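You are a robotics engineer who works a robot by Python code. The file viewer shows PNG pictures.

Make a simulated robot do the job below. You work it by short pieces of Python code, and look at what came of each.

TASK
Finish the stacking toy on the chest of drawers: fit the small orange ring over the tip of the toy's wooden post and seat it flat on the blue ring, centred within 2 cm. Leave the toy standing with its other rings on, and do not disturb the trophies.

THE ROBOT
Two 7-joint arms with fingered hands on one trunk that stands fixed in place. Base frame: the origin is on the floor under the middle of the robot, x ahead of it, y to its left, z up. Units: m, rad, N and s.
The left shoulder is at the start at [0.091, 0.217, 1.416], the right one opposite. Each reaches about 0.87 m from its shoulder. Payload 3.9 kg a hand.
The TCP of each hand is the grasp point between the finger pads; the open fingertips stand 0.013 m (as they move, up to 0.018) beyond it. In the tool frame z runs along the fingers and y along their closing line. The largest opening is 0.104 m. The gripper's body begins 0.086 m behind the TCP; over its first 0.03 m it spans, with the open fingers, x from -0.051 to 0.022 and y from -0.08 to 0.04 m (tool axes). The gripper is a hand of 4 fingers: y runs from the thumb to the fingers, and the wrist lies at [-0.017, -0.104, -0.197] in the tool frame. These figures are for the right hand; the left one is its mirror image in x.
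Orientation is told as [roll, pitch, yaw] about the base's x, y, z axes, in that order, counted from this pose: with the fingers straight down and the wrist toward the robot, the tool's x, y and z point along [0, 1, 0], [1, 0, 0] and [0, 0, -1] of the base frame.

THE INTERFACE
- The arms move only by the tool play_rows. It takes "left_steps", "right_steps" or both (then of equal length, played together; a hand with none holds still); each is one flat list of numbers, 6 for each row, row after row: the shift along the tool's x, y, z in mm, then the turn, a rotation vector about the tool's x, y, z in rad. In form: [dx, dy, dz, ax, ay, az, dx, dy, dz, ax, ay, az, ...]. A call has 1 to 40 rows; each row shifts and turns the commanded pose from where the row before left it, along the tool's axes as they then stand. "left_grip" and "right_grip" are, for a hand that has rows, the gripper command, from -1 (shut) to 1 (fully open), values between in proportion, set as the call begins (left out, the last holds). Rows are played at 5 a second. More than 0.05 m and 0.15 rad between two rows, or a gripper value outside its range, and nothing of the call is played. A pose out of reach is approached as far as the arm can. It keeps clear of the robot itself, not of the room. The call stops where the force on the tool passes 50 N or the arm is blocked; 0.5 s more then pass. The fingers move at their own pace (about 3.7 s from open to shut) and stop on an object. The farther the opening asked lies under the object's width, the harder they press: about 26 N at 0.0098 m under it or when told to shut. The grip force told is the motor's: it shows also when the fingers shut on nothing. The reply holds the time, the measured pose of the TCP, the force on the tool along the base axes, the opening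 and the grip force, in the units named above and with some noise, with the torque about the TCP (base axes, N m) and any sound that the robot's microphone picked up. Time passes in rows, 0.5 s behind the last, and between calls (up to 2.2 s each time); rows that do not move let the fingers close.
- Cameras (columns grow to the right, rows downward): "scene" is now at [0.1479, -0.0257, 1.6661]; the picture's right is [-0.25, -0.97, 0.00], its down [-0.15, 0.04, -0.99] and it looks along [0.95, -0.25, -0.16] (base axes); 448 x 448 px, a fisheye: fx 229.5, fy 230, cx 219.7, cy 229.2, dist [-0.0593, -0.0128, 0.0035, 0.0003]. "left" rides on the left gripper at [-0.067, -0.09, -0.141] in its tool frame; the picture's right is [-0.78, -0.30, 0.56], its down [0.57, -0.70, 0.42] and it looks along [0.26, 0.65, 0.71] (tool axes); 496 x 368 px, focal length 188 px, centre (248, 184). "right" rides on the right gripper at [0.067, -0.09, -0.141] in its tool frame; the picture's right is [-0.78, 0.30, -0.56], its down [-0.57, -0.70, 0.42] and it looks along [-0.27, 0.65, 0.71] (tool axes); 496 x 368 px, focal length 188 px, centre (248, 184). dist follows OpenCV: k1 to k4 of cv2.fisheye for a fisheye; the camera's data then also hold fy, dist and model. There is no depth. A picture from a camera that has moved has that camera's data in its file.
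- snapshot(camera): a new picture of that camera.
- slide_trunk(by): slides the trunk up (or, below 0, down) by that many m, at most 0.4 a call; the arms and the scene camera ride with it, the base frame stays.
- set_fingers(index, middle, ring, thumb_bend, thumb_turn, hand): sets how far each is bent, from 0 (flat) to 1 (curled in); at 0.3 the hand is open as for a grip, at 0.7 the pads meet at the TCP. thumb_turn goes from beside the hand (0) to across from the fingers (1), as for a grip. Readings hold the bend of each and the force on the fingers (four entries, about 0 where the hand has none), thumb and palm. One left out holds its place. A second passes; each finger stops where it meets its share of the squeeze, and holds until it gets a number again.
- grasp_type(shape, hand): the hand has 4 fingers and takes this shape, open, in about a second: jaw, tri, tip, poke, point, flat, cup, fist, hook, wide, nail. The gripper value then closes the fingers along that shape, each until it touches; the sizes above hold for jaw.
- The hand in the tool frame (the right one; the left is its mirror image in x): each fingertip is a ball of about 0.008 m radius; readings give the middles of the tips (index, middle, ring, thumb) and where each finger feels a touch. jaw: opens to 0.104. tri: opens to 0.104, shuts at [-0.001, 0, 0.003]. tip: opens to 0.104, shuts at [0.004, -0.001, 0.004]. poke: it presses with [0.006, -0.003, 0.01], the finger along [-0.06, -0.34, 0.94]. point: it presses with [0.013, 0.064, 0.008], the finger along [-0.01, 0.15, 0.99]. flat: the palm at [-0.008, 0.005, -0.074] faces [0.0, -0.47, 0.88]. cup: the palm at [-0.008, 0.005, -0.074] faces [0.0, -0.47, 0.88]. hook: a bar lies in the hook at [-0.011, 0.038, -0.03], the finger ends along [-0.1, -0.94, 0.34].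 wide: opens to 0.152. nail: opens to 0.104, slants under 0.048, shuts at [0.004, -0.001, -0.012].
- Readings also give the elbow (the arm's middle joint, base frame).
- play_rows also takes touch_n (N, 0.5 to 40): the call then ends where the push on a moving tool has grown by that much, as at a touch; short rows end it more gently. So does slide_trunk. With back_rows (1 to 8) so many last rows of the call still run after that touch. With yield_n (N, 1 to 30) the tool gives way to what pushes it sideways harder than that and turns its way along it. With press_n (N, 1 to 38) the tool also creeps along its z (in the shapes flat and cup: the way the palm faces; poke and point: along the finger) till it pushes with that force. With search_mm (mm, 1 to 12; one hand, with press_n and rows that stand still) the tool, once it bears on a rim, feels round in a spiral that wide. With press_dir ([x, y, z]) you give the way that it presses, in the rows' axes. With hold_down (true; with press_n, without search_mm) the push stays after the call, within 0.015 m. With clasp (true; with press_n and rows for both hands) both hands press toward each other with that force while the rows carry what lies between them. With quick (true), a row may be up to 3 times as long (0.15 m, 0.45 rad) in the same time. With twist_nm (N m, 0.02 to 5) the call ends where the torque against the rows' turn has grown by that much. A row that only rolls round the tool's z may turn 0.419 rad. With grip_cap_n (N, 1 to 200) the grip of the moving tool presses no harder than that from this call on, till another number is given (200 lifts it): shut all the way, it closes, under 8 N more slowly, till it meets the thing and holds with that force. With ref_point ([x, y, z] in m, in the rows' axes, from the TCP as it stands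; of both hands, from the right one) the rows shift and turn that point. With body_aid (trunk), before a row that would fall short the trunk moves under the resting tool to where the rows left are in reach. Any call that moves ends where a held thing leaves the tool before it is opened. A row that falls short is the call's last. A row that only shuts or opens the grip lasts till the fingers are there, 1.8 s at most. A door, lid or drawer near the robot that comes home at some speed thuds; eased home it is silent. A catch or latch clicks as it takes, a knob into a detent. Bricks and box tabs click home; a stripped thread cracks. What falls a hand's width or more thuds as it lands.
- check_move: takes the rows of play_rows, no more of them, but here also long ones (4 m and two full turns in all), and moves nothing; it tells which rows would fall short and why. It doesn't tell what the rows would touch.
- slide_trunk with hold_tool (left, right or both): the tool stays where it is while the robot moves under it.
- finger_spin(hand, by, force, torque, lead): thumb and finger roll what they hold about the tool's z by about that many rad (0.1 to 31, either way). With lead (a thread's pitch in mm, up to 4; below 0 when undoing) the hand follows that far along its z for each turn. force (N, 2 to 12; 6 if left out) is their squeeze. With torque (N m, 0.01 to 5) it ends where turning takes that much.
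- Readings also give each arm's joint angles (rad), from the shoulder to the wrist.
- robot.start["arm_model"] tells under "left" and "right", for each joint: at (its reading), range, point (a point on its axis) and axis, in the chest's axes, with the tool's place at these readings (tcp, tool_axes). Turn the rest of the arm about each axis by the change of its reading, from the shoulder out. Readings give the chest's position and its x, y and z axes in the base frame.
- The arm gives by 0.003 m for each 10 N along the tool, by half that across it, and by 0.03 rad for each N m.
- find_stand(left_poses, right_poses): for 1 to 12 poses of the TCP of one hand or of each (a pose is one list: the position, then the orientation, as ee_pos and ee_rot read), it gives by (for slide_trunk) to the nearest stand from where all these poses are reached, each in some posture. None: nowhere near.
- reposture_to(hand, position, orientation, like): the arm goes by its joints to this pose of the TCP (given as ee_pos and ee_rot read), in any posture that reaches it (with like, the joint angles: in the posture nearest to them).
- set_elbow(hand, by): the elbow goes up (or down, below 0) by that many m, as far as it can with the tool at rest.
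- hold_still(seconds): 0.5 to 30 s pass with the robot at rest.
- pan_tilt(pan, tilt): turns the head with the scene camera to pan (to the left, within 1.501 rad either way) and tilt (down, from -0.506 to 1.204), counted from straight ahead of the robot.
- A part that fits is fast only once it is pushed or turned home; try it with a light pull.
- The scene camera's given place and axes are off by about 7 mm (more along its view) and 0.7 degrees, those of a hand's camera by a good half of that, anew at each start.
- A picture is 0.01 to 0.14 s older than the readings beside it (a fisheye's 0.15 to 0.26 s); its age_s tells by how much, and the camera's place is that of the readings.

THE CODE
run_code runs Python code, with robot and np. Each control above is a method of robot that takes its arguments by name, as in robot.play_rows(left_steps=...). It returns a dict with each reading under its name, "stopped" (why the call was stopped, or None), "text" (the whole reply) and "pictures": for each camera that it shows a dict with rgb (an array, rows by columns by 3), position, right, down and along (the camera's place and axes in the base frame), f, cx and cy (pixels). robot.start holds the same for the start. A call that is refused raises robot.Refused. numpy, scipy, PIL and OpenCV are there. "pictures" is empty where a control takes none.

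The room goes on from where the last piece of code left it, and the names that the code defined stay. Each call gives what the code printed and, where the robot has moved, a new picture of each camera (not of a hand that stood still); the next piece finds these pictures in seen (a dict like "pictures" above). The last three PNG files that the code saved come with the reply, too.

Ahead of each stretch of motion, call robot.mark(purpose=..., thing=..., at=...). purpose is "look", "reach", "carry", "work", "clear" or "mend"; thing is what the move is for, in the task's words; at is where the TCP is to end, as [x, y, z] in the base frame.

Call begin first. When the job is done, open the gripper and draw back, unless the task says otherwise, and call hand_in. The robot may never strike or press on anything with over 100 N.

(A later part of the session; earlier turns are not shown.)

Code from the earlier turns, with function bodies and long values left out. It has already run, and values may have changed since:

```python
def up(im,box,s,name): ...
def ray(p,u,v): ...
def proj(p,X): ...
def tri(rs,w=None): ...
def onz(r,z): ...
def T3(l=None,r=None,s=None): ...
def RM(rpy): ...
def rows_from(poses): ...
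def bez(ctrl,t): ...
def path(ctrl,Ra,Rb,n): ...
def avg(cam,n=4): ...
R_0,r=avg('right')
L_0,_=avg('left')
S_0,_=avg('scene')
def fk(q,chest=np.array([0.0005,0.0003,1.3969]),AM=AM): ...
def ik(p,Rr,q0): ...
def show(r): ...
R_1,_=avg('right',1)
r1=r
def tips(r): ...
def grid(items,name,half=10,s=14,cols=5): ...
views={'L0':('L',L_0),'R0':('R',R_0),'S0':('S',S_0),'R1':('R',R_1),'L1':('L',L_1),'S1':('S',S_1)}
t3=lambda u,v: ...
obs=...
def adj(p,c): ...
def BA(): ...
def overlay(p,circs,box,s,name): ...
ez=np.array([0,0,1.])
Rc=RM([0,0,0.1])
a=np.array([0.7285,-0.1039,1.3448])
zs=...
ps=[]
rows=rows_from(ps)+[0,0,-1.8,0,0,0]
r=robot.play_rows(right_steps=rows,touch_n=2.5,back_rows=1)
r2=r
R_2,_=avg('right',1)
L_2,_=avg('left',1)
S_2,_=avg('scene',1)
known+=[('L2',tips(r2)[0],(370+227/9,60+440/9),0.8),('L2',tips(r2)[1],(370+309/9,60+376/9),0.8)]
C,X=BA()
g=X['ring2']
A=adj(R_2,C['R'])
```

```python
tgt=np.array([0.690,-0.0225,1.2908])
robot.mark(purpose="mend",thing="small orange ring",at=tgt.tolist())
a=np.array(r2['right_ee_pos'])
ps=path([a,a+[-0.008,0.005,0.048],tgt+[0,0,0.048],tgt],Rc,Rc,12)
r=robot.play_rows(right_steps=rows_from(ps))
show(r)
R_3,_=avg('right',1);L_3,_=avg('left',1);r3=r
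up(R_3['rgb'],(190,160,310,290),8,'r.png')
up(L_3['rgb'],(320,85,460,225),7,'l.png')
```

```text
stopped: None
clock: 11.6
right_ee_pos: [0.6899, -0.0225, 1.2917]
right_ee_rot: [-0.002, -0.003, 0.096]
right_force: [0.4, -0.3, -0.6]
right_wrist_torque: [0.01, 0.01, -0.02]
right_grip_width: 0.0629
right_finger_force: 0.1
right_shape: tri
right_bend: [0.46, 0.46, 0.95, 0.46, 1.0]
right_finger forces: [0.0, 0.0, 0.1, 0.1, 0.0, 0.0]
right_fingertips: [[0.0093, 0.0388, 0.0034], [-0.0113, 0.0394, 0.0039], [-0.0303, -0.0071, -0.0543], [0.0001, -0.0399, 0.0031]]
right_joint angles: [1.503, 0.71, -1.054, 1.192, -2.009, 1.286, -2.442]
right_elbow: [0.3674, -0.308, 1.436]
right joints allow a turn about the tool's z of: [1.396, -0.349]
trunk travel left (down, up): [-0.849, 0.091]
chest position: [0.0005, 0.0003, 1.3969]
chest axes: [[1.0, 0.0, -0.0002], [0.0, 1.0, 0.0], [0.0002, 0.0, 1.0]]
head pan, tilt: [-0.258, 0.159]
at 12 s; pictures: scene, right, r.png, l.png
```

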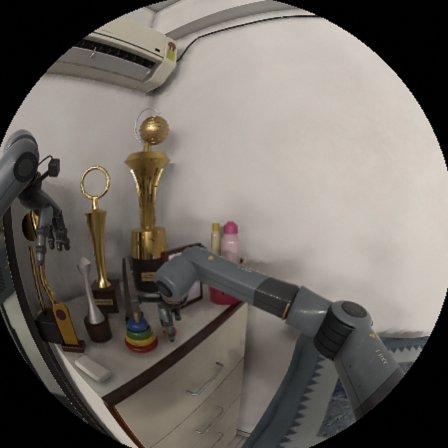

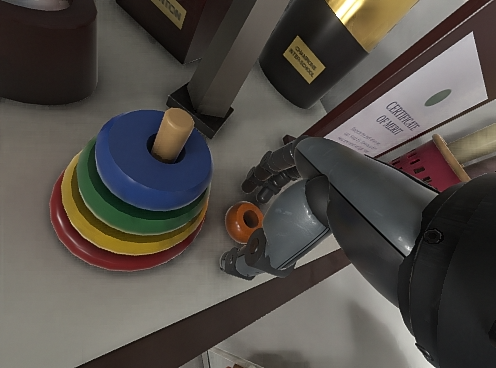

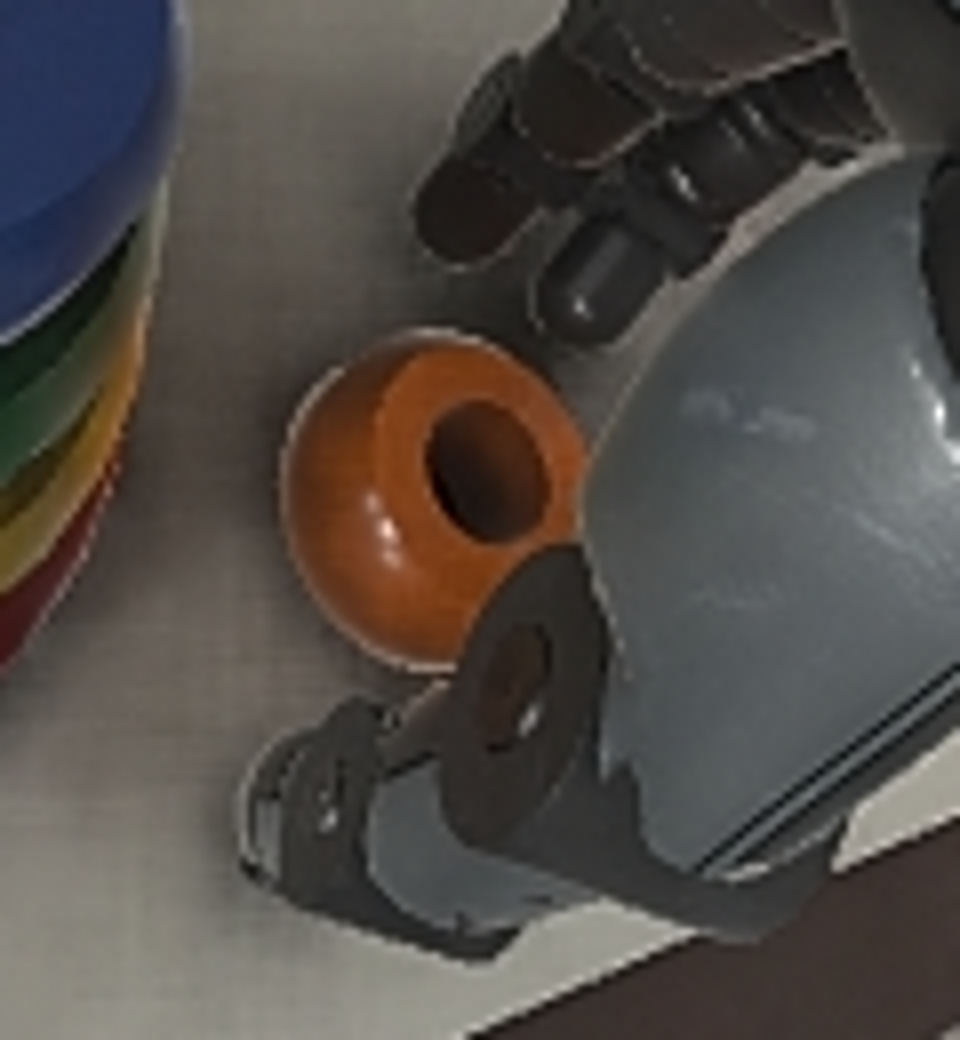

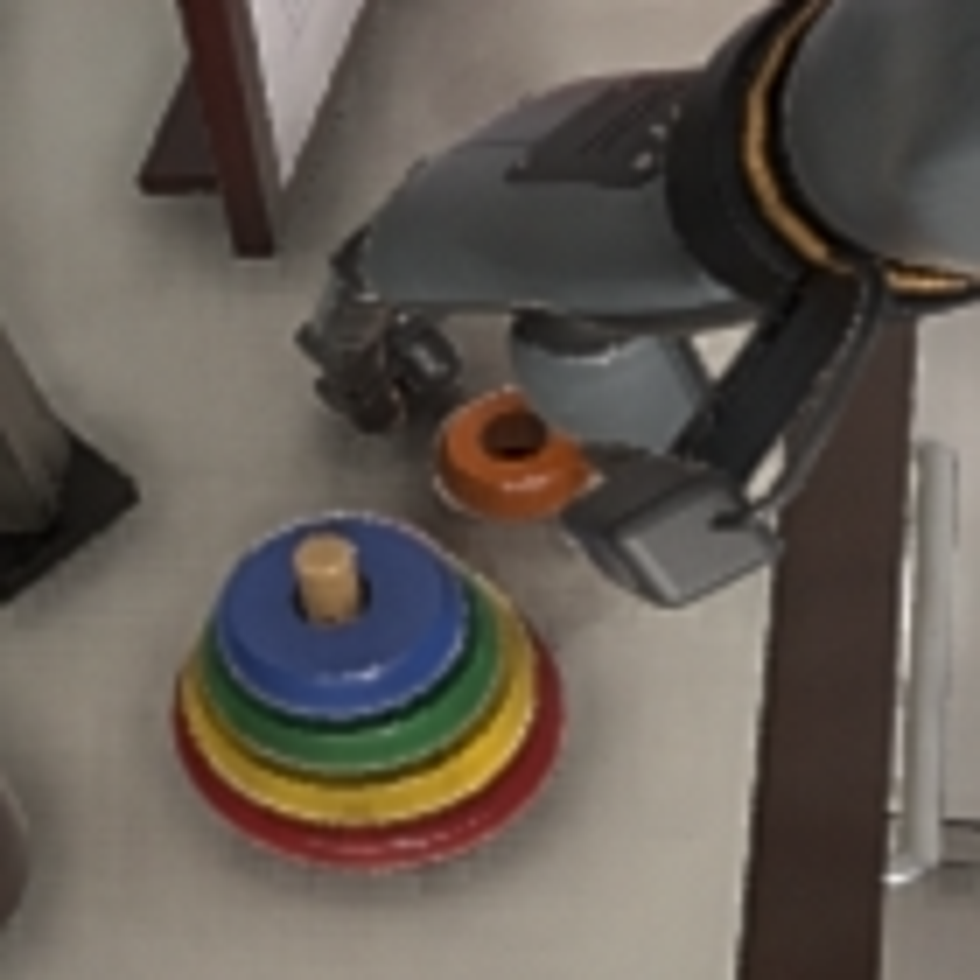

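```python
views.update({'R3':('R',R_3),'L3':('L',L_3)})
obs['ring2']['R3']=(190+489/8,160+472/8)
C,X=BA()
print('ring in tool',RM(r3['right_ee_rot']).T@(X['ring2']-r3['right_ee_pos']))
for p,r_ in [(R_1,r1),(R_2,r2),(R_3,r3),(R_0,robot.start)]:
    Rm=RM(r_['right_ee_rot']);print(Rm.T@(p['position']-r_['right_ee_pos']),Rm.T@p['along'],Rm.T@p['right'])
A=adj(R_3,C['R']);g=X['post']
overlay(A,[(g,0.005,'lime'),(g-ez*0.023,0.0065,'cyan'),(g-ez*0.023,0.0085,'red'),(g-ez*0.023,0.025,'yellow')],(85,95,225,220),8,'r.png')
```

```text
paperTL R0 [0.3015 0.6289]
paperTL S0 [0.66   0.1216]
paperTR R1 [ 0.2347 -0.7653]
paperTR R2 [0.088  0.6991]
frameBL R1 [-0.202  -0.6928]
obF R1 [-0.6039 -0.5599]
frameTR R0 [-0.4764  0.7006]
frameTR R1 [ 0.5129 -0.6401]
tip R1 [ 1.1008 -0.12  ]
tip R1 [ 0.0268 -0.5605]
tip L1 [0.3299 0.1336]
tip L1 [-0.5684  0.6257]
tip L2 [0.9164 0.0046]
tip L2 [0.0147 0.48  ]
{'L': array([ 0.0015, -0.0007,  0.0037,  0.0007,  0.0011, -0.0043]), 'R': array([ 0.0022, -0.0011, -0.0045, -0.0059,  0.0026,  0.0024]), 'S': array([-0.0007,  0.0041,  0.0056, -0.0059,  0.0015,  0.0054])}
ring [ 0.7331 -0.107   1.2986] [0.0015 0.001  0.002 ]
post [0.6474 0.0568 1.3809] [0.0014 0.0009 0.0018]
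paperBL [ 0.8156 -0.0439  1.2984] [0.0019 0.0009 0.0019]
paperTL [ 0.8162 -0.0436  1.4764] [0.0017 0.0009 0.0013]
paperTR [ 0.8924 -0.1462  1.4767] [0.0016 0.0011 0.0013]
seal [ 0.8522 -0.0942  1.4455] [0.0016 0.001  0.0013]
frameBL [ 0.8055 -0.0316  1.2828] [0.0019 0.0008 0.002 ]
obF [0.7552 0.0548 1.2813] [0.0015 0.001  0.0018]
frameTR [ 0.9016 -0.1559  1.4909] [0.0016 0.0011 0.0013]
ring2 [ 0.6905 -0.0229  1.2993] [0.0012 0.0008 0.0015]
ring in tool [-0.0005  0.0006 -0.0076]
[ 0.0669 -0.0903 -0.1396] [-0.2648  0.6485  0.7138] [-0.7758  0.2963 -0.5571]
[ 0.068  -0.089  -0.1412] [-0.2644  0.6473  0.715 ] [-0.7765  0.2967 -0.5559]
[ 0.0675 -0.0891 -0.1396] [-0.2657  0.6487  0.7132] [-0.7754  0.2959 -0.558 ]
[ 0.0689 -0.0894 -0.1398] [-0.2653  0.6501  0.7119] [-0.7773  0.2927 -0.5569]
at 12 s; pictures: r.png
```

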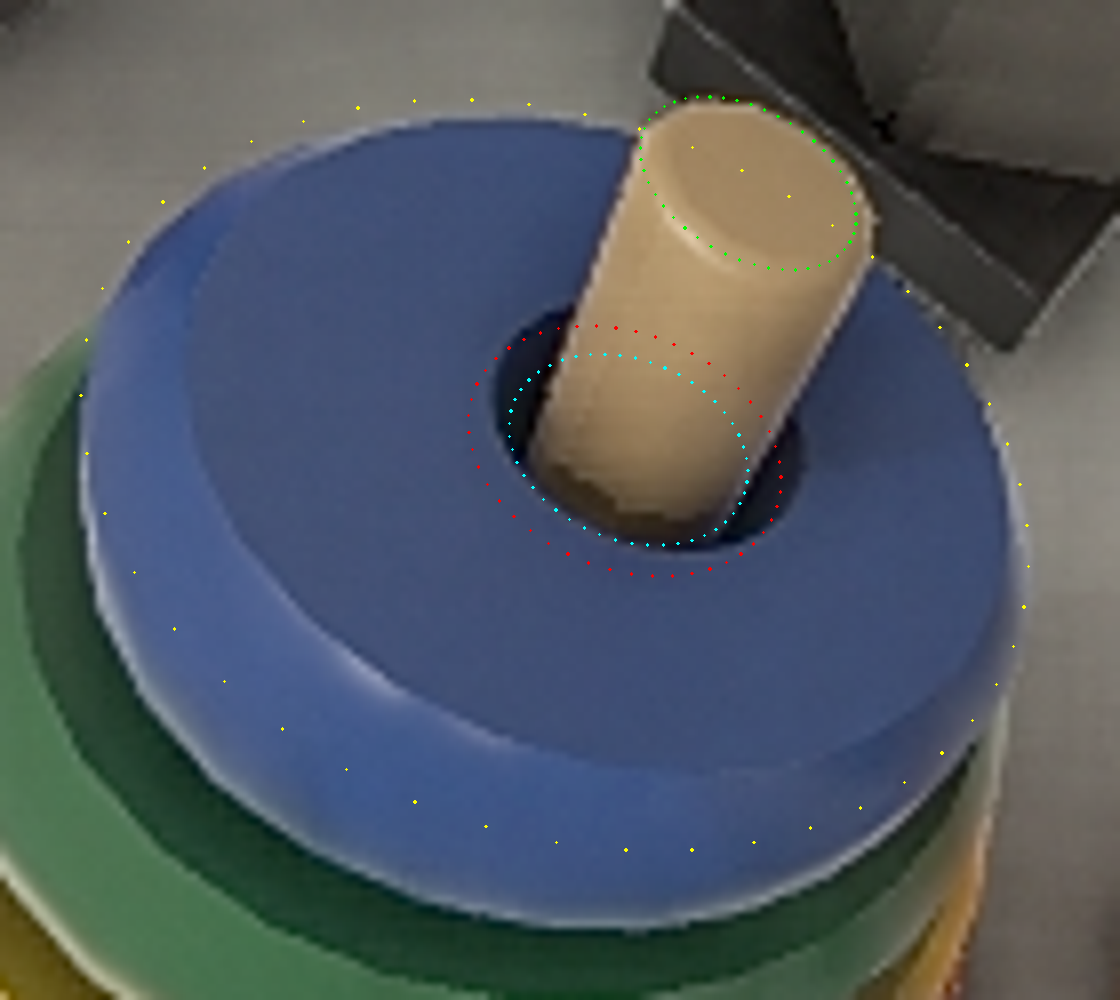

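```python
robot.mark(purpose="reach",thing="small orange ring",at=tgt.tolist())
r=robot.play_rows(right_steps=[0]*6,right_grip=-1,grip_cap_n=10)
show(r)
R_4,_=avg('right',1);L_4,_=avg('left',1);r4=r
up(R_4['rgb'],(190,160,310,290),8,'r.png')
```

```text
stopped: None
clock: 13.7
right_ee_pos: [0.6899, -0.0224, 1.2919]
right_ee_rot: [-0.002, -0.003, 0.096]
right_force: [-0.2, 1.0, 0.3]
right_mean force: [0.02, 0.11, 0.26]
right_wrist_torque: [-0.01, -0.03, -0.02]
right_grip_width: 0.0313
right_finger_force: 9.8
right_shape: tri
right_bend: [0.6, 0.6, 0.99, 0.57, 1.0]
right_finger forces: [5.4, 4.5, 0.0, 0.0, 9.9, 0.1]
right_fingertips: [[0.0097, 0.0226, 0.0043], [-0.0111, 0.0212, 0.0041], [-0.0294, -0.0067, -0.0595], [-0.0003, -0.0257, 0.0026]]
right_touch: [[0.0078, 0.0154, 0.0047], [-0.0078, 0.0174, 0.0039], -, [0.0015, -0.02, 0.0029]]
right_joint angles: [1.503, 0.71, -1.054, 1.192, -2.007, 1.286, -2.442]
right_elbow: [0.3666, -0.3063, 1.4372]
right joints allow a turn about the tool's z of: [1.396, -0.349]
trunk travel left (down, up): [-0.849, 0.091]
chest position: [0.0005, 0.0004, 1.3969]
chest axes: [[1.0, 0.0, -0.0002], [0.0, 1.0, -0.0001], [0.0002, 0.0001, 1.0]]
head pan, tilt: [-0.258, 0.159]
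at 14 s; pictures: scene, right, r.png
```

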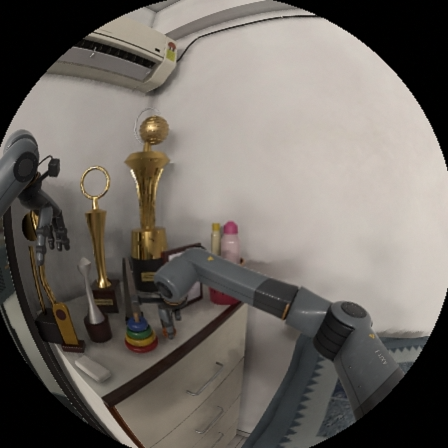

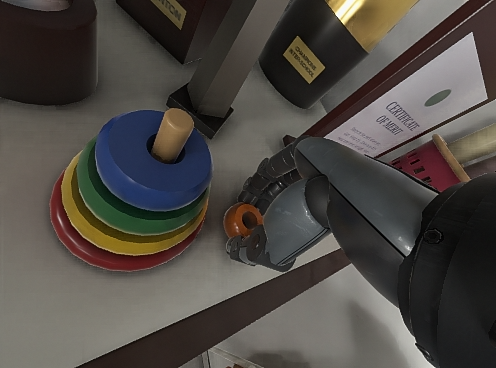

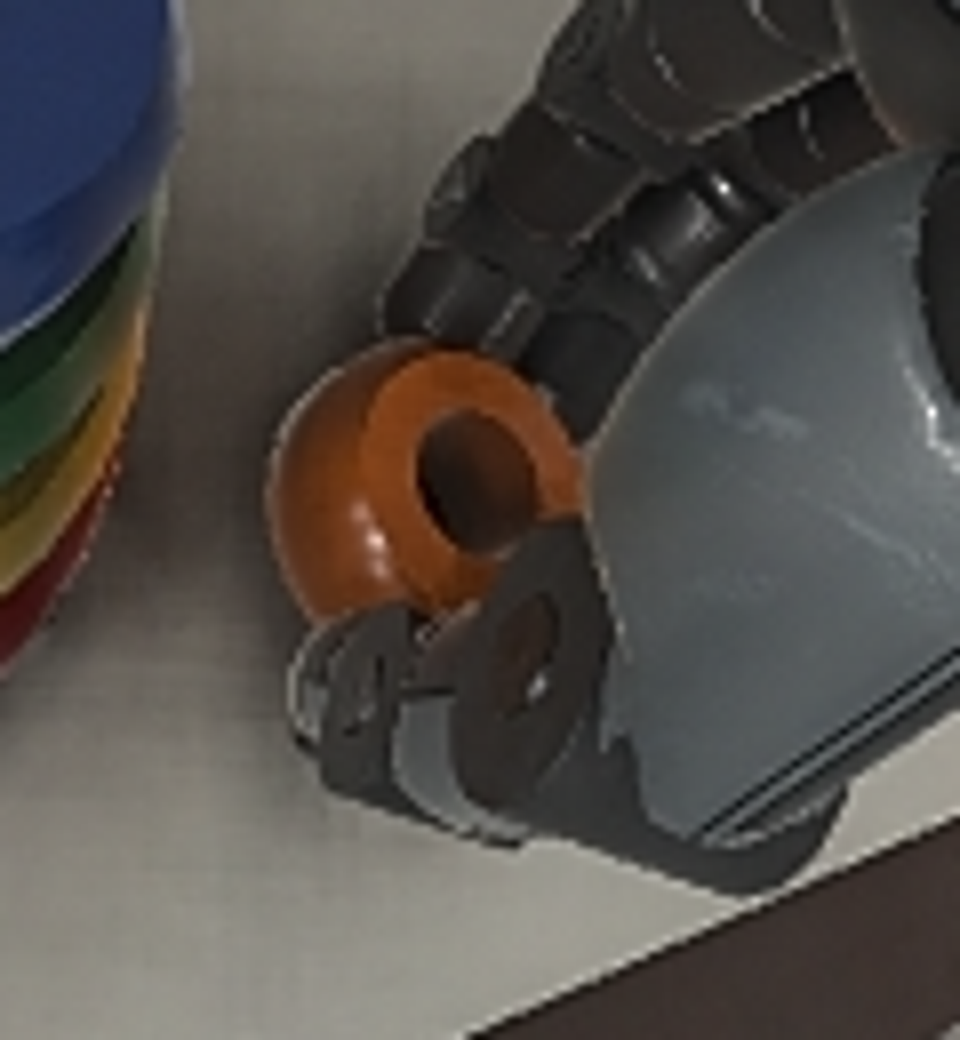

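```python
obs['post']['R3']=(85+762/8,95+172/8)
obs['bluehole']={'R3':(85+650/8,95+428/8),'L0':(320+333/7,85+597/7),'R0':(40+287/6,80+194/6)}
C,X=BA()
Rp=RM([0,0,0.45])
off=np.array([0.0007,-0.001,0])
hov=np.r_[(X['post']-Rp@off)[:2],1.414]
a=np.array(r4['right_ee_pos'])
ps=path([a,a+[0.003,-0.005,0.125],hov+[0.012,-0.022,0.022],hov],RM(r4['right_ee_rot']),Rp,14)
ok=True
for p,_ in ps:
    d=np.linalg.norm(p[:2]-hov[:2]);print(p,round(d,3))
    if d<0.05 and p[2]<1.399: ok=False
print(hov,ok)
if ok:
    robot.mark(purpose="carry",thing="small orange ring",at=[float(hov[0]),float(hov[1]),1.374])
    r=robot.play_rows(right_steps=rows_from(ps))
    show(r)
    R_5,_=avg('right',1);L_5,_=avg('left',1);S_5,_=avg('scene',1);r5=r
    up(R_5['rgb'],(170,170,290,290),8,'r.png')
    up(L_5['rgb'],(320,105,420,215),9,'l.png')
    up(S_5['rgb'],(100,270,180,360),10,'s.png')
```

```text
paperTL R0 [0.2732 0.6764]
paperTL S0 [0.635  0.1524]
paperTR R1 [ 0.257  -0.7766]
paperTR R2 [0.073  0.6938]
frameBL R1 [-0.1898 -0.6901]
frameTR R0 [-0.4889  0.7443]
frameTR R1 [ 0.5406 -0.6544]
tip R1 [ 1.2104 -0.1403]
tip R1 [ 0.1151 -0.6007]
tip L1 [0.3191 0.1684]
tip L1 [-0.576   0.6495]
tip L2 [0.8995 0.0236]
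tip L2 [-0.0005  0.49  ]
{'L': array([ 0.0014, -0.0015,  0.0038, -0.0001,  0.0014, -0.0035]), 'R': array([ 0.002 , -0.0011, -0.0048, -0.0057,  0.003 ,  0.0028]), 'S': array([-0.001 ,  0.0034,  0.0059, -0.0068,  0.0019,  0.006 ])}
ring [ 0.7328 -0.1068  1.2989] [0.0014 0.001  0.0019]
post [0.6473 0.0568 1.3817] [0.0014 0.0008 0.0016]
paperBL [ 0.8153 -0.0437  1.2987] [0.0019 0.0008 0.0019]
paperTL [ 0.816  -0.0435  1.4766] [0.0017 0.0009 0.0013]
paperTR [ 0.8922 -0.1462  1.4769] [0.0016 0.0011 0.0013]
seal [ 0.8519 -0.0941  1.4457] [0.0015 0.0009 0.0013]
frameBL [ 0.8051 -0.0315  1.2832] [0.0019 0.0008 0.002 ]
obF [0.7549 0.0548 1.2817] [0.0014 0.001  0.0018]
frameTR [ 0.9013 -0.1559  1.4911] [0.0016 0.0011 0.0013]
ring2 [ 0.6902 -0.0228  1.2995] [0.0011 0.0008 0.0014]
bluehole [0.6484 0.0571 1.3588] [0.0014 0.0008 0.0018]
[ 0.6899 -0.0224  1.2919] 0.089
[ 0.69   -0.0225  1.2946] 0.089
[ 0.6901 -0.0227  1.3022] 0.09
[ 0.6901 -0.0226  1.3139] 0.089
[ 0.6897 -0.0218  1.3288] 0.089
[ 0.6887 -0.0198  1.346 ] 0.086
[ 0.6867 -0.0159  1.3645] 0.082
[ 0.6834 -0.0095  1.3829] 0.075
[ 0.6786 -0.0001  1.3996] 0.064
[0.6722 0.0121 1.4126] 0.05
[0.6649 0.0259 1.4201] 0.035
[0.658  0.0389 1.4218] 0.02
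[0.6527 0.0489 1.4193] 0.009
[0.6496 0.0548 1.4157] 0.002
[0.6485 0.0566 1.414 ] 0.0
[0.6485 0.0566 1.414 ] True
stopped: None
clock: 16.8
right_ee_pos: [0.6483, 0.0574, 1.4119]
right_ee_rot: [0.002, -0.003, 0.451]
right_force: [-0.2, -1.1, 0.0]
right_wrist_torque: [-0.02, -0.01, -0.03]
right_grip_width: 0.0311
right_finger_force: 10.0
right_shape: tri
right_bend: [0.6, 0.6, 1.0, 0.57, 1.0]
right_finger forces: [5.4, 4.3, 0.0, 0.0, 9.8, 0.0]
right_fingertips: [[0.0097, 0.0226, 0.0043], [-0.0111, 0.0212, 0.0041], [-0.0295, -0.0053, -0.0632], [-0.0003, -0.0257, 0.0026]]
right_touch: [[0.0082, 0.0161, 0.0038], [-0.0077, 0.0171, 0.0043], -, [0.0014, -0.0198, 0.0033]]
right_joint angles: [1.693, 0.599, -0.951, 1.049, -1.799, 1.375, -2.787]
right_elbow: [0.3707, -0.2599, 1.4844]
right joints allow a turn about the tool's z of: [1.396, -0.175]
trunk travel left (down, up): [-0.849, 0.091]
chest position: [0.0005, 0.0005, 1.3969]
chest axes: [[1.0, 0.0, -0.0002], [0.0, 1.0, -0.0002], [0.0002, 0.0002, 1.0]]
head pan, tilt: [-0.258, 0.159]
at 17 s; pictures: scene, right, r.png, l.png, s.png
```

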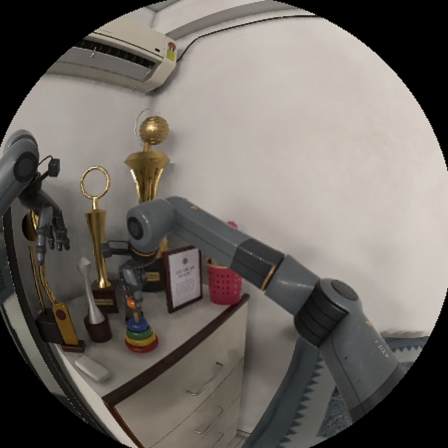

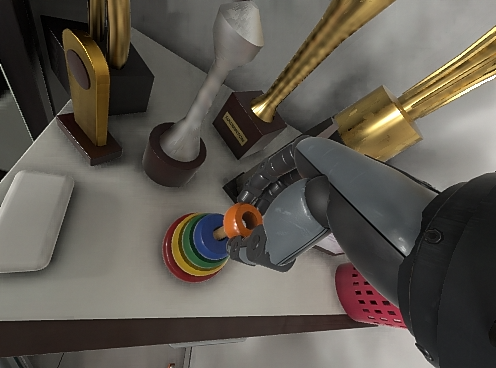

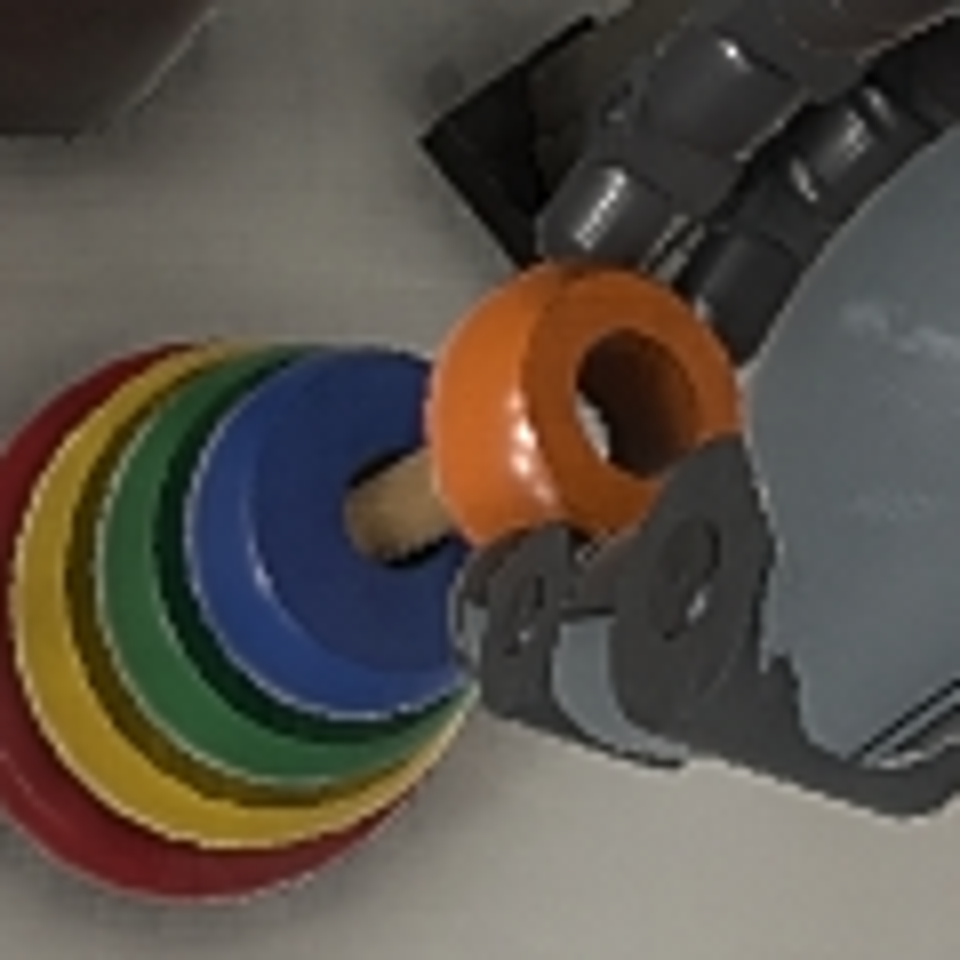

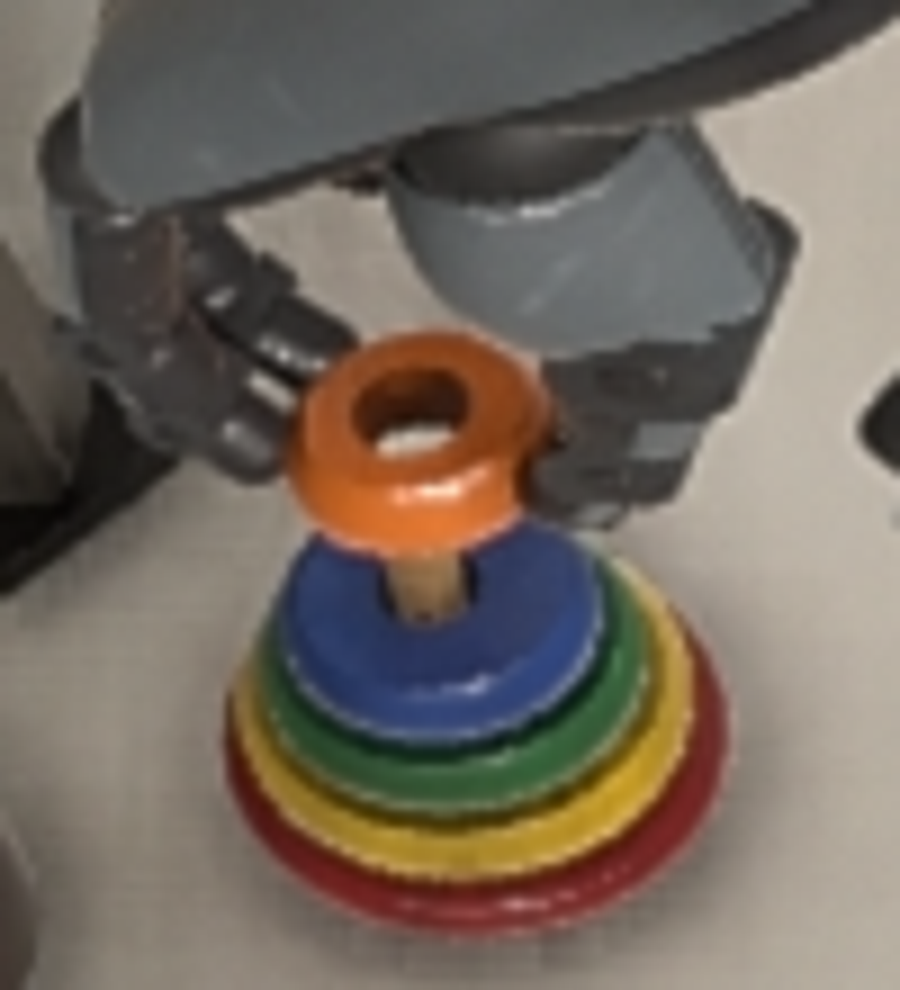

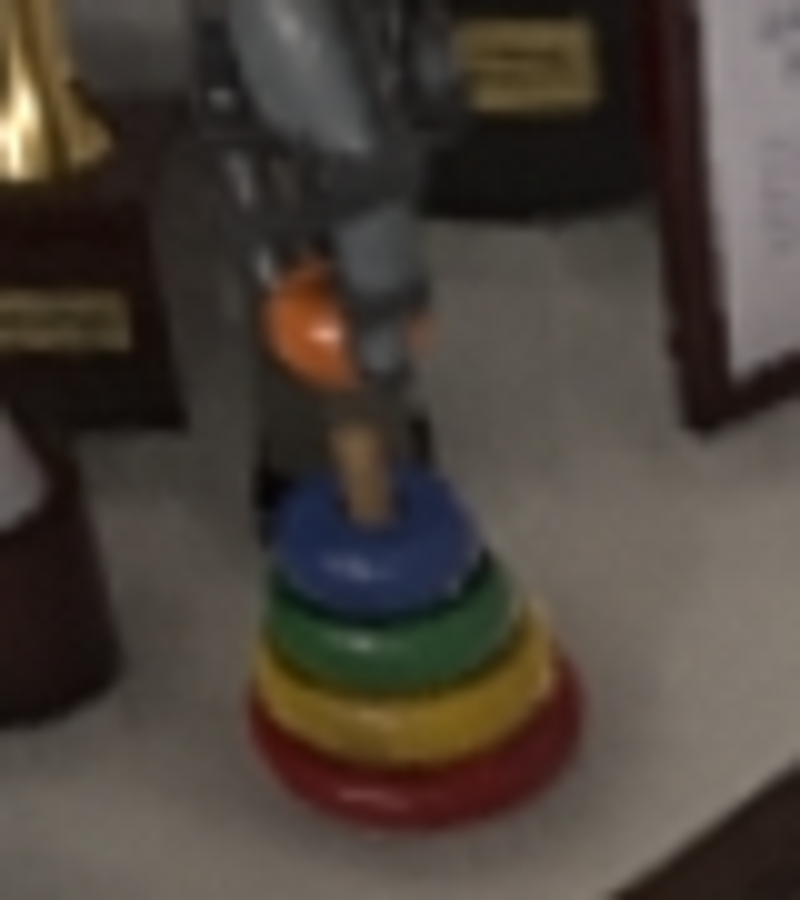

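```python
views.update({'R5':('R',R_5),'L5':('L',L_5),'S5':('S',S_5)})
obs['bluehole']['R5']=(170+400/8,170+507/8)
obs['bluehole']['L5']=(320+429/9,105+588/9)
obs['post']['S5']=(100+35.8,270+42.9)
obs['held']={'R5':(170+638/8,170+403/8),'L5':(320+411/9,105+412/9)}
obs['obTL']={'R5':(170+421/8,170+141/8),'R2':t3(131,141),'R1':t3(191,293)}
del obs['obTL']
C,X=BA()
print('held in tool',RM(r5['right_ee_rot']).T@(X['held']-r5['right_ee_pos']))
A=adj(R_5,C['R']);B=adj(L_5,C['L']);D=adj(S_5,C['S'])
zt_=r5['right_ee_pos'][2]+0.0072
print('held',onz(ray(A,*obs['held']['R5']),zt_),onz(ray(B,*obs['held']['L5']),zt_))
print('scene ring centre',onz(ray(D,100+35.0,270+32.6),zt_-0.01))
for z in (1.357,1.359,1.361):print('blue',onz(ray(A,*obs['bluehole']['R5']),z),onz(ray(B,*obs['bluehole']['L5']),z),onz(ray(adj(R_3,C['R']),*obs['bluehole']['R3']),z))
g=onz(ray(A,*obs['held']['R5']),zt_);b=np.r_[g[:2],X['bluehole'][2]]
overlay(A,[(g,0.0085,'lime'),(g-ez*0.02,0.0085,'red'),(b,0.0085,'cyan'),(b,0.0225,'yellow'),(b+ez*0.01,0.006,'white')],(185,190,275,270),11,'r.png')
overlay(B,[(g,0.0085,'lime'),(g-ez*0.02,0.0085,'red'),(b,0.0085,'cyan'),(b,0.0225,'yellow')],(340,135,400,195),15,'l.png')
```

```text
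paperTL R0 [0.2588 0.672 ]
paperTL S0 [0.6594 0.1726]
paperTR R1 [ 0.2638 -0.7607]
paperTR R2 [0.0685 0.6826]
frameBL R1 [-0.1731 -0.6731]
frameTR R0 [-0.4845  0.7303]
frameTR R1 [ 0.5415 -0.6342]
tip R1 [ 1.2748 -0.0337]
tip R1 [ 0.2141 -0.5042]
tip L1 [0.4079 0.1809]
tip L1 [-0.4734  0.638 ]
tip L2 [0.9894 0.0236]
tip L2 [0.1004 0.4704]
{'L': array([ 0.0016, -0.0026,  0.0042, -0.0011,  0.0012, -0.0023]), 'R': array([ 0.0021, -0.0013, -0.0045, -0.0065,  0.0022,  0.004 ]), 'S': array([-0.0015,  0.0033,  0.0059, -0.0073,  0.003 ,  0.007 ])}
ring [ 0.7329 -0.1066  1.2989] [0.0013 0.001  0.0019]
post [0.6475 0.0568 1.3819] [0.0014 0.0007 0.0016]
paperBL [ 0.8154 -0.0437  1.2987] [0.0018 0.0008 0.0018]
paperTL [ 0.8163 -0.0437  1.4764] [0.0016 0.0008 0.0012]
paperTR [ 0.8925 -0.1464  1.4765] [0.0015 0.001  0.0011]
seal [ 0.8522 -0.0943  1.4454] [0.0014 0.0009 0.0011]
frameBL [ 0.8052 -0.0314  1.2832] [0.0018 0.0008 0.0019]
obF [0.7551 0.0548 1.2819] [0.0013 0.0009 0.0017]
frameTR [ 0.9016 -0.1561  1.4907] [0.0015 0.001  0.0011]
ring2 [ 0.6905 -0.0227  1.2994] [0.001  0.0007 0.0013]
bluehole [0.6485 0.057  1.3591] [0.0013 0.0006 0.0017]
held [0.6463 0.0553 1.421 ] [0.0025 0.0008 0.0033]
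held in tool [-0.001  -0.0027 -0.0091]
held [0.6479 0.0549 1.4191] [0.647  0.055  1.4191]
scene ring centre [0.6512 0.0542 1.4091]
blue [0.65   0.0567 1.357 ] [0.6492 0.0567 1.357 ] [0.6501 0.0576 1.357 ]
blue [0.6488 0.0569 1.359 ] [0.6482 0.0572 1.359 ] [0.6486 0.0571 1.359 ]
blue [0.6477 0.0571 1.361 ] [0.6472 0.0578 1.361 ] [0.6472 0.0565 1.361 ]
at 17 s; pictures: r.png, l.png
```

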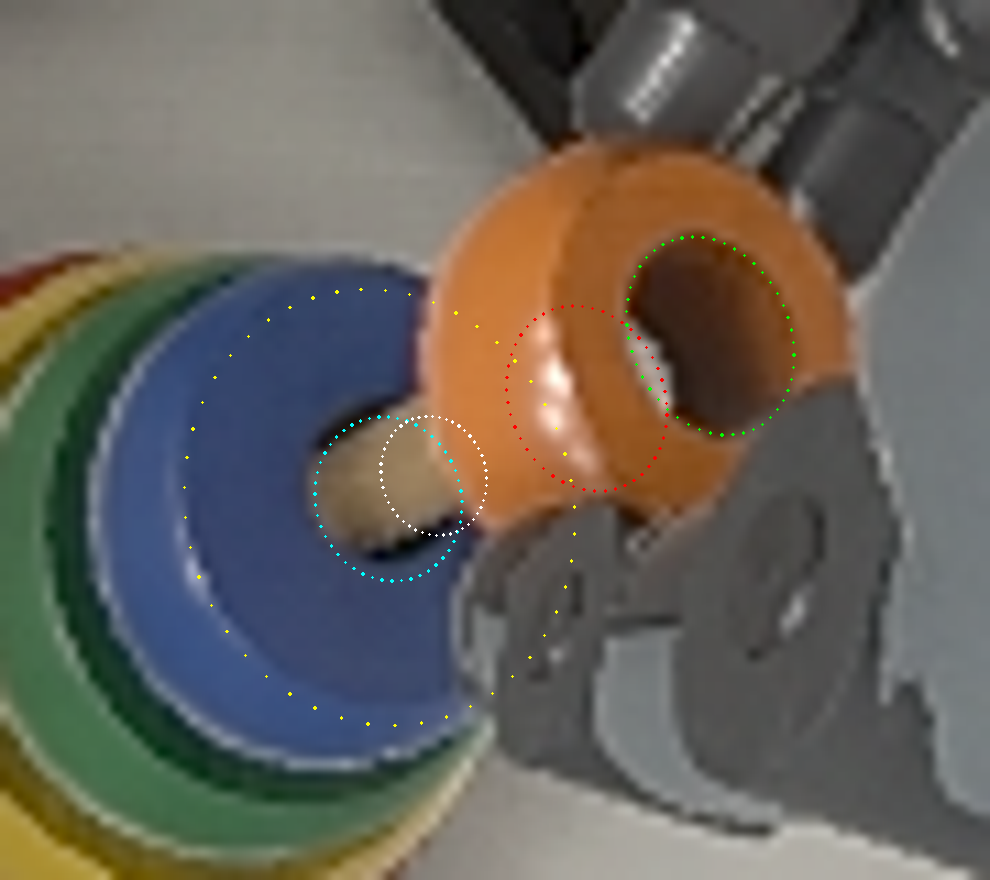

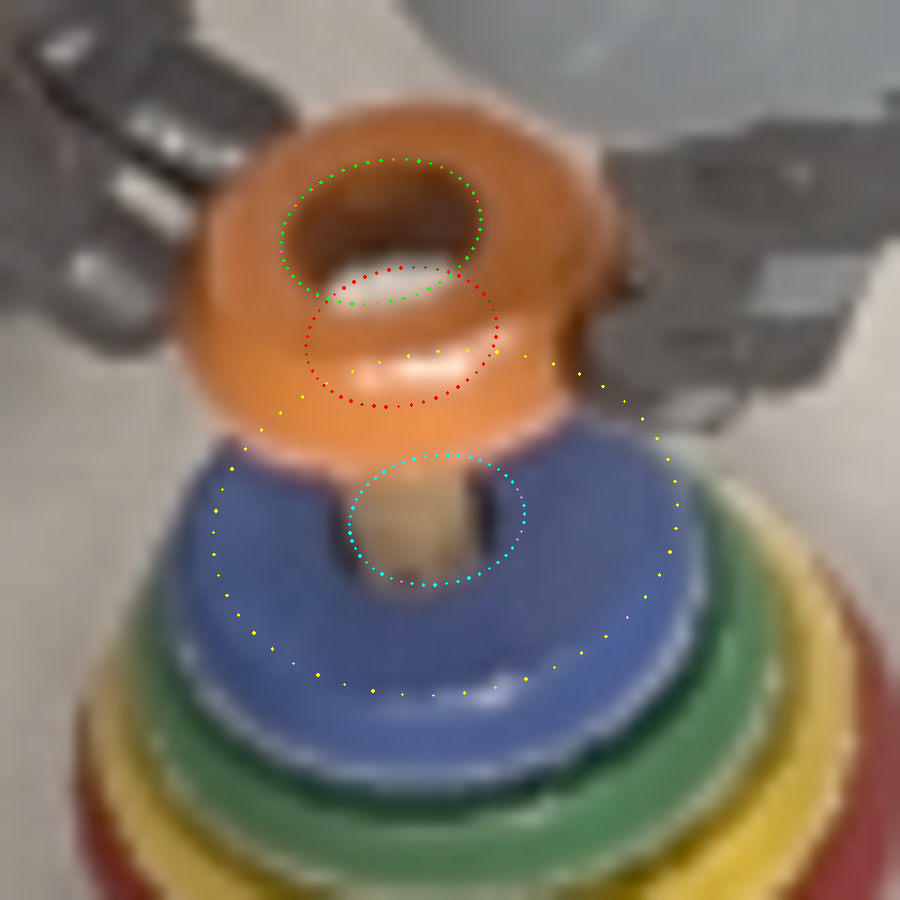

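```python
a=np.array(r5['right_ee_pos']);dxy=np.array([0.0004,0.002])
robot.mark(purpose="carry",thing="small orange ring",at=[float(a[0]+dxy[0]),float(a[1]+dxy[1]),1.372])
dz=np.cumsum([0,4,4,4,3,3,3,4,4,4,3,2,1.5,1.5,1.5,1.5,1.5])/1000
Rm=RM(r5['right_ee_rot'])
ps=[(np.r_[a[:2]+dxy*min(1,d/0.010),a[2]-d],Rm) for d in dz]
r=robot.play_rows(right_steps=rows_from(ps),touch_n=3)
show(r)
R_6,_=avg('right',1);L_6,_=avg('left',1);S_6,_=avg('scene',1);r6=r
up(R_6['rgb'],(170,170,290,290),8,'r.png')
up(L_6['rgb'],(320,105,420,215),9,'l.png')
up(S_6['rgb'],(100,270,180,360),10,'s.png')
```

```text
stopped: stopped in row 16 (right hand): the force on the tool changed by as much as was asked; the commanded pose now lies on the row's line, as far along as the tool got
clock: 20.9
right_ee_pos: [0.6492, 0.0575, 1.3699]
right_ee_rot: [0.003, -0.001, 0.451]
right_force: [-1.4, -0.7, 0.6]
right_wrist_torque: [0.01, 0.02, 0.0]
right_grip_width: 0.0305
right_finger_force: 10.2
right_shape: tri
right_bend: [0.6, 0.6, 1.0, 0.59, 1.0]
right_finger forces: [5.4, 4.4, 0.0, 0.0, 9.5, 0.1]
right_fingertips: [[0.0087, 0.0213, 0.0035], [-0.0111, 0.0212, 0.0041], [-0.0303, -0.0041, -0.0633], [-0.0003, -0.0257, 0.0026]]
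right_touch: [[0.0079, 0.0162, 0.0042], [-0.0082, 0.0162, 0.0039], -, [0.0008, -0.0202, 0.0032]]
right_joint angles: [1.607, 0.602, -0.955, 1.126, -1.852, 1.328, -2.747]
right_elbow: [0.374, -0.2687, 1.4617]
right joints allow a turn about the tool's z of: [1.571, -0.175]
trunk travel left (down, up): [-0.849, 0.091]
chest position: [0.0003, 0.0003, 1.3971]
chest axes: [[1.0, 0.0, -0.0001], [0.0, 1.0, 0.0], [0.0001, 0.0, 1.0]]
head pan, tilt: [-0.258, 0.159]
stopped in row 16 (right hand): the force on the tool changed by as much as was asked; the commanded pose now lies on the row's line, as far along as the tool got
at 21 s; pictures: scene, right, r.png, l.png, s.png
```

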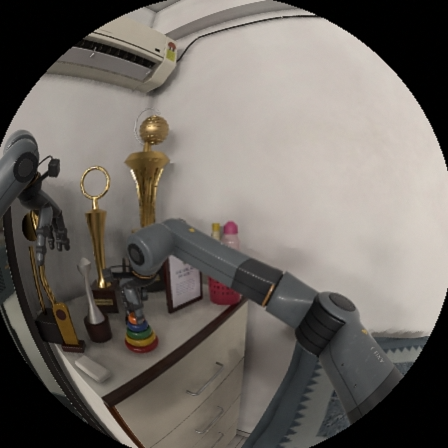

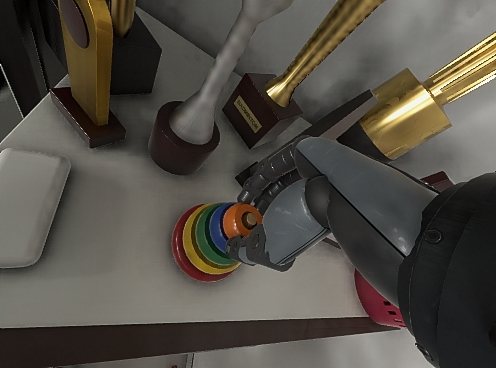

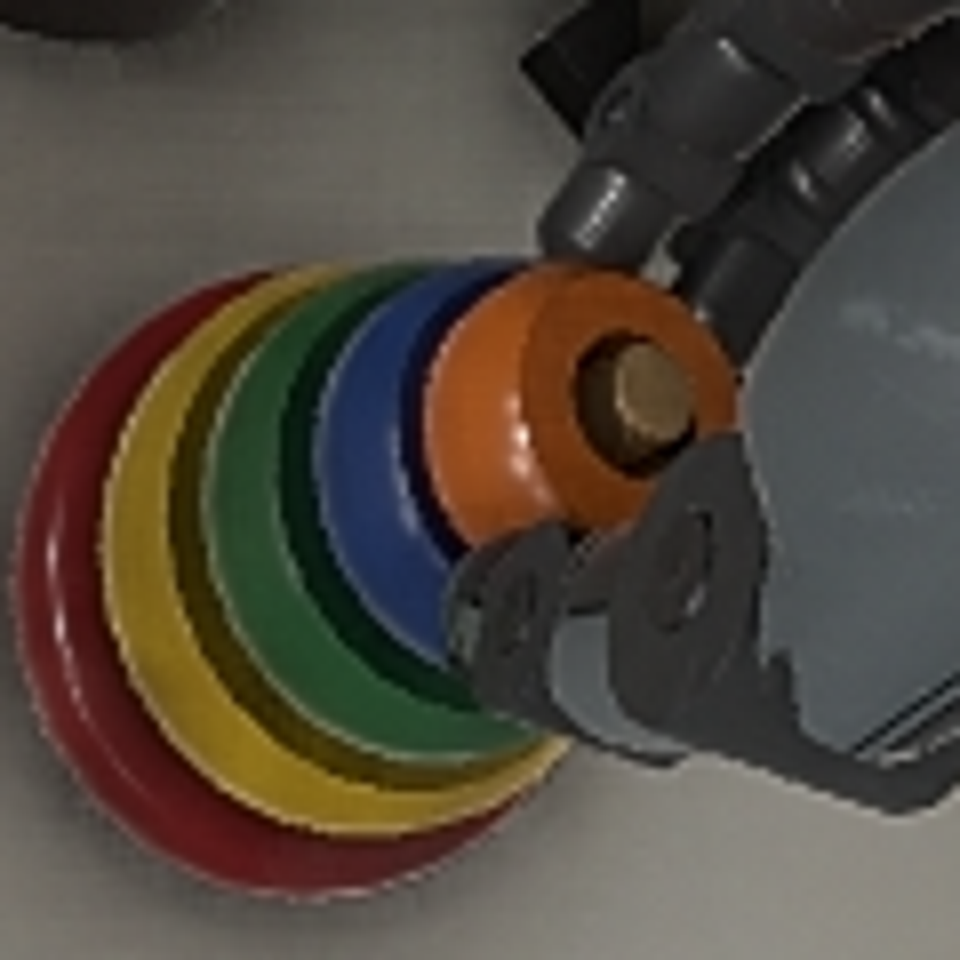

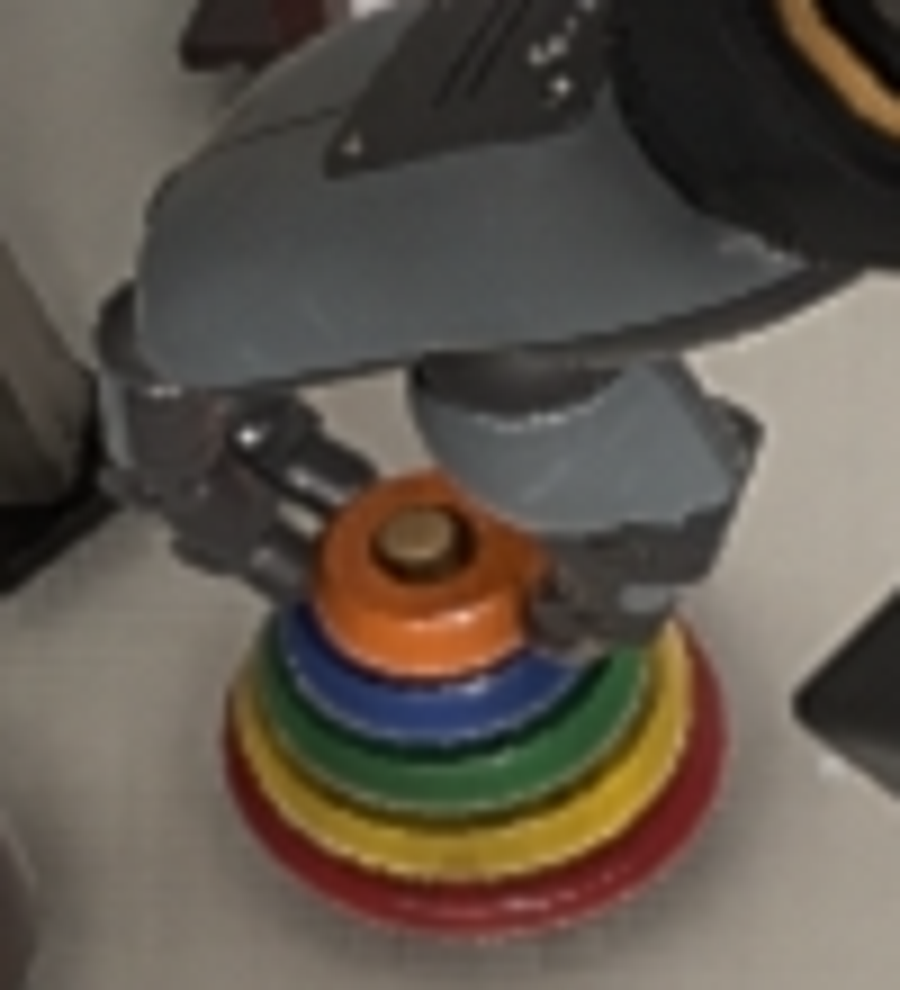

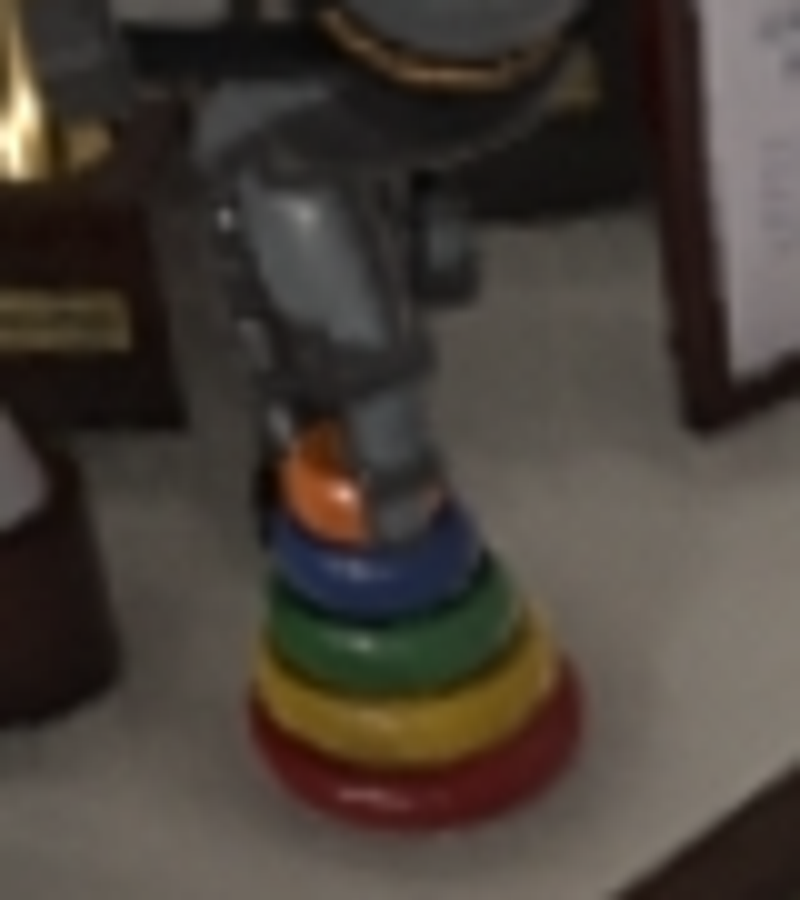

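```python
end=np.array([0.575,-0.07,1.48])
robot.mark(purpose="clear",thing="small orange ring",at=end.tolist())
r=robot.play_rows(right_steps=[0]*6,right_grip=0.2)
print(r['right_grip_width'],r['right_finger forces'],r['stopped'])
if r['right_grip_width']>0.052:
    a=np.array(r['right_ee_pos'])
    ps=path([a,a+[0,0,0.07],a+[-0.005,-0.015,0.105],end],RM(r['right_ee_rot']),RM([0,0,0.2]),11)
    r=robot.play_rows(right_steps=rows_from(ps),right_grip=1)
show(r)
R_7,_=avg('right',1);L_7,_=avg('left',1);S_7,_=avg('scene',1)
u,v=proj(R_7,X['bluehole'])[0].astype(int)
up(R_7['rgb'],(u-60,v-50,u+60,v+70),8,'r.png')
both=np.concatenate([L_0['rgb'],L_7['rgb']],1);up(both,(0,0,992,368),2,'l.png')
both=np.concatenate([S_0['rgb'][100:400,20:260],S_7['rgb'][100:400,20:260]],1);up(both,(0,0,480,300),4,'s.png')
```

```text
0.062 [0.1, 0.0, 0.0, 0.0, 0.0, 0.0] None
stopped: None
clock: 24.9
right_ee_pos: [0.5753, -0.0704, 1.4808]
right_ee_rot: [-0.001, -0.001, 0.203]
right_force: [0.2, -0.2, -0.3]
right_wrist_torque: [0.01, 0.0, -0.05]
right_grip_width: 0.102
right_finger_force: 0.0
right_shape: tri
right_bend: [0.3, 0.3, 0.95, 0.31, 0.97]
right_finger forces: [0.0, 0.0, 0.1, 0.0, 0.0, 0.0]
right_fingertips: [[0.012, 0.0585, 0.0032], [-0.0111, 0.06, 0.0042], [-0.0304, -0.0062, -0.0535], [0.0001, -0.0603, 0.0009]]
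right_joint angles: [1.679, 0.997, -0.853, 1.45, -1.742, 1.62, -2.534]
right_elbow: [0.3219, -0.3646, 1.5069]
right joints allow a turn about the tool's z of: [1.745, -0.349]
trunk travel left (down, up): [-0.849, 0.091]
chest position: [0.0004, 0.0003, 1.3971]
chest axes: [[1.0, 0.0, -0.0001], [0.0, 1.0, 0.0], [0.0001, 0.0, 1.0]]
head pan, tilt: [-0.258, 0.159]
at 25 s; pictures: scene, right, r.png, l.png, s.png
```

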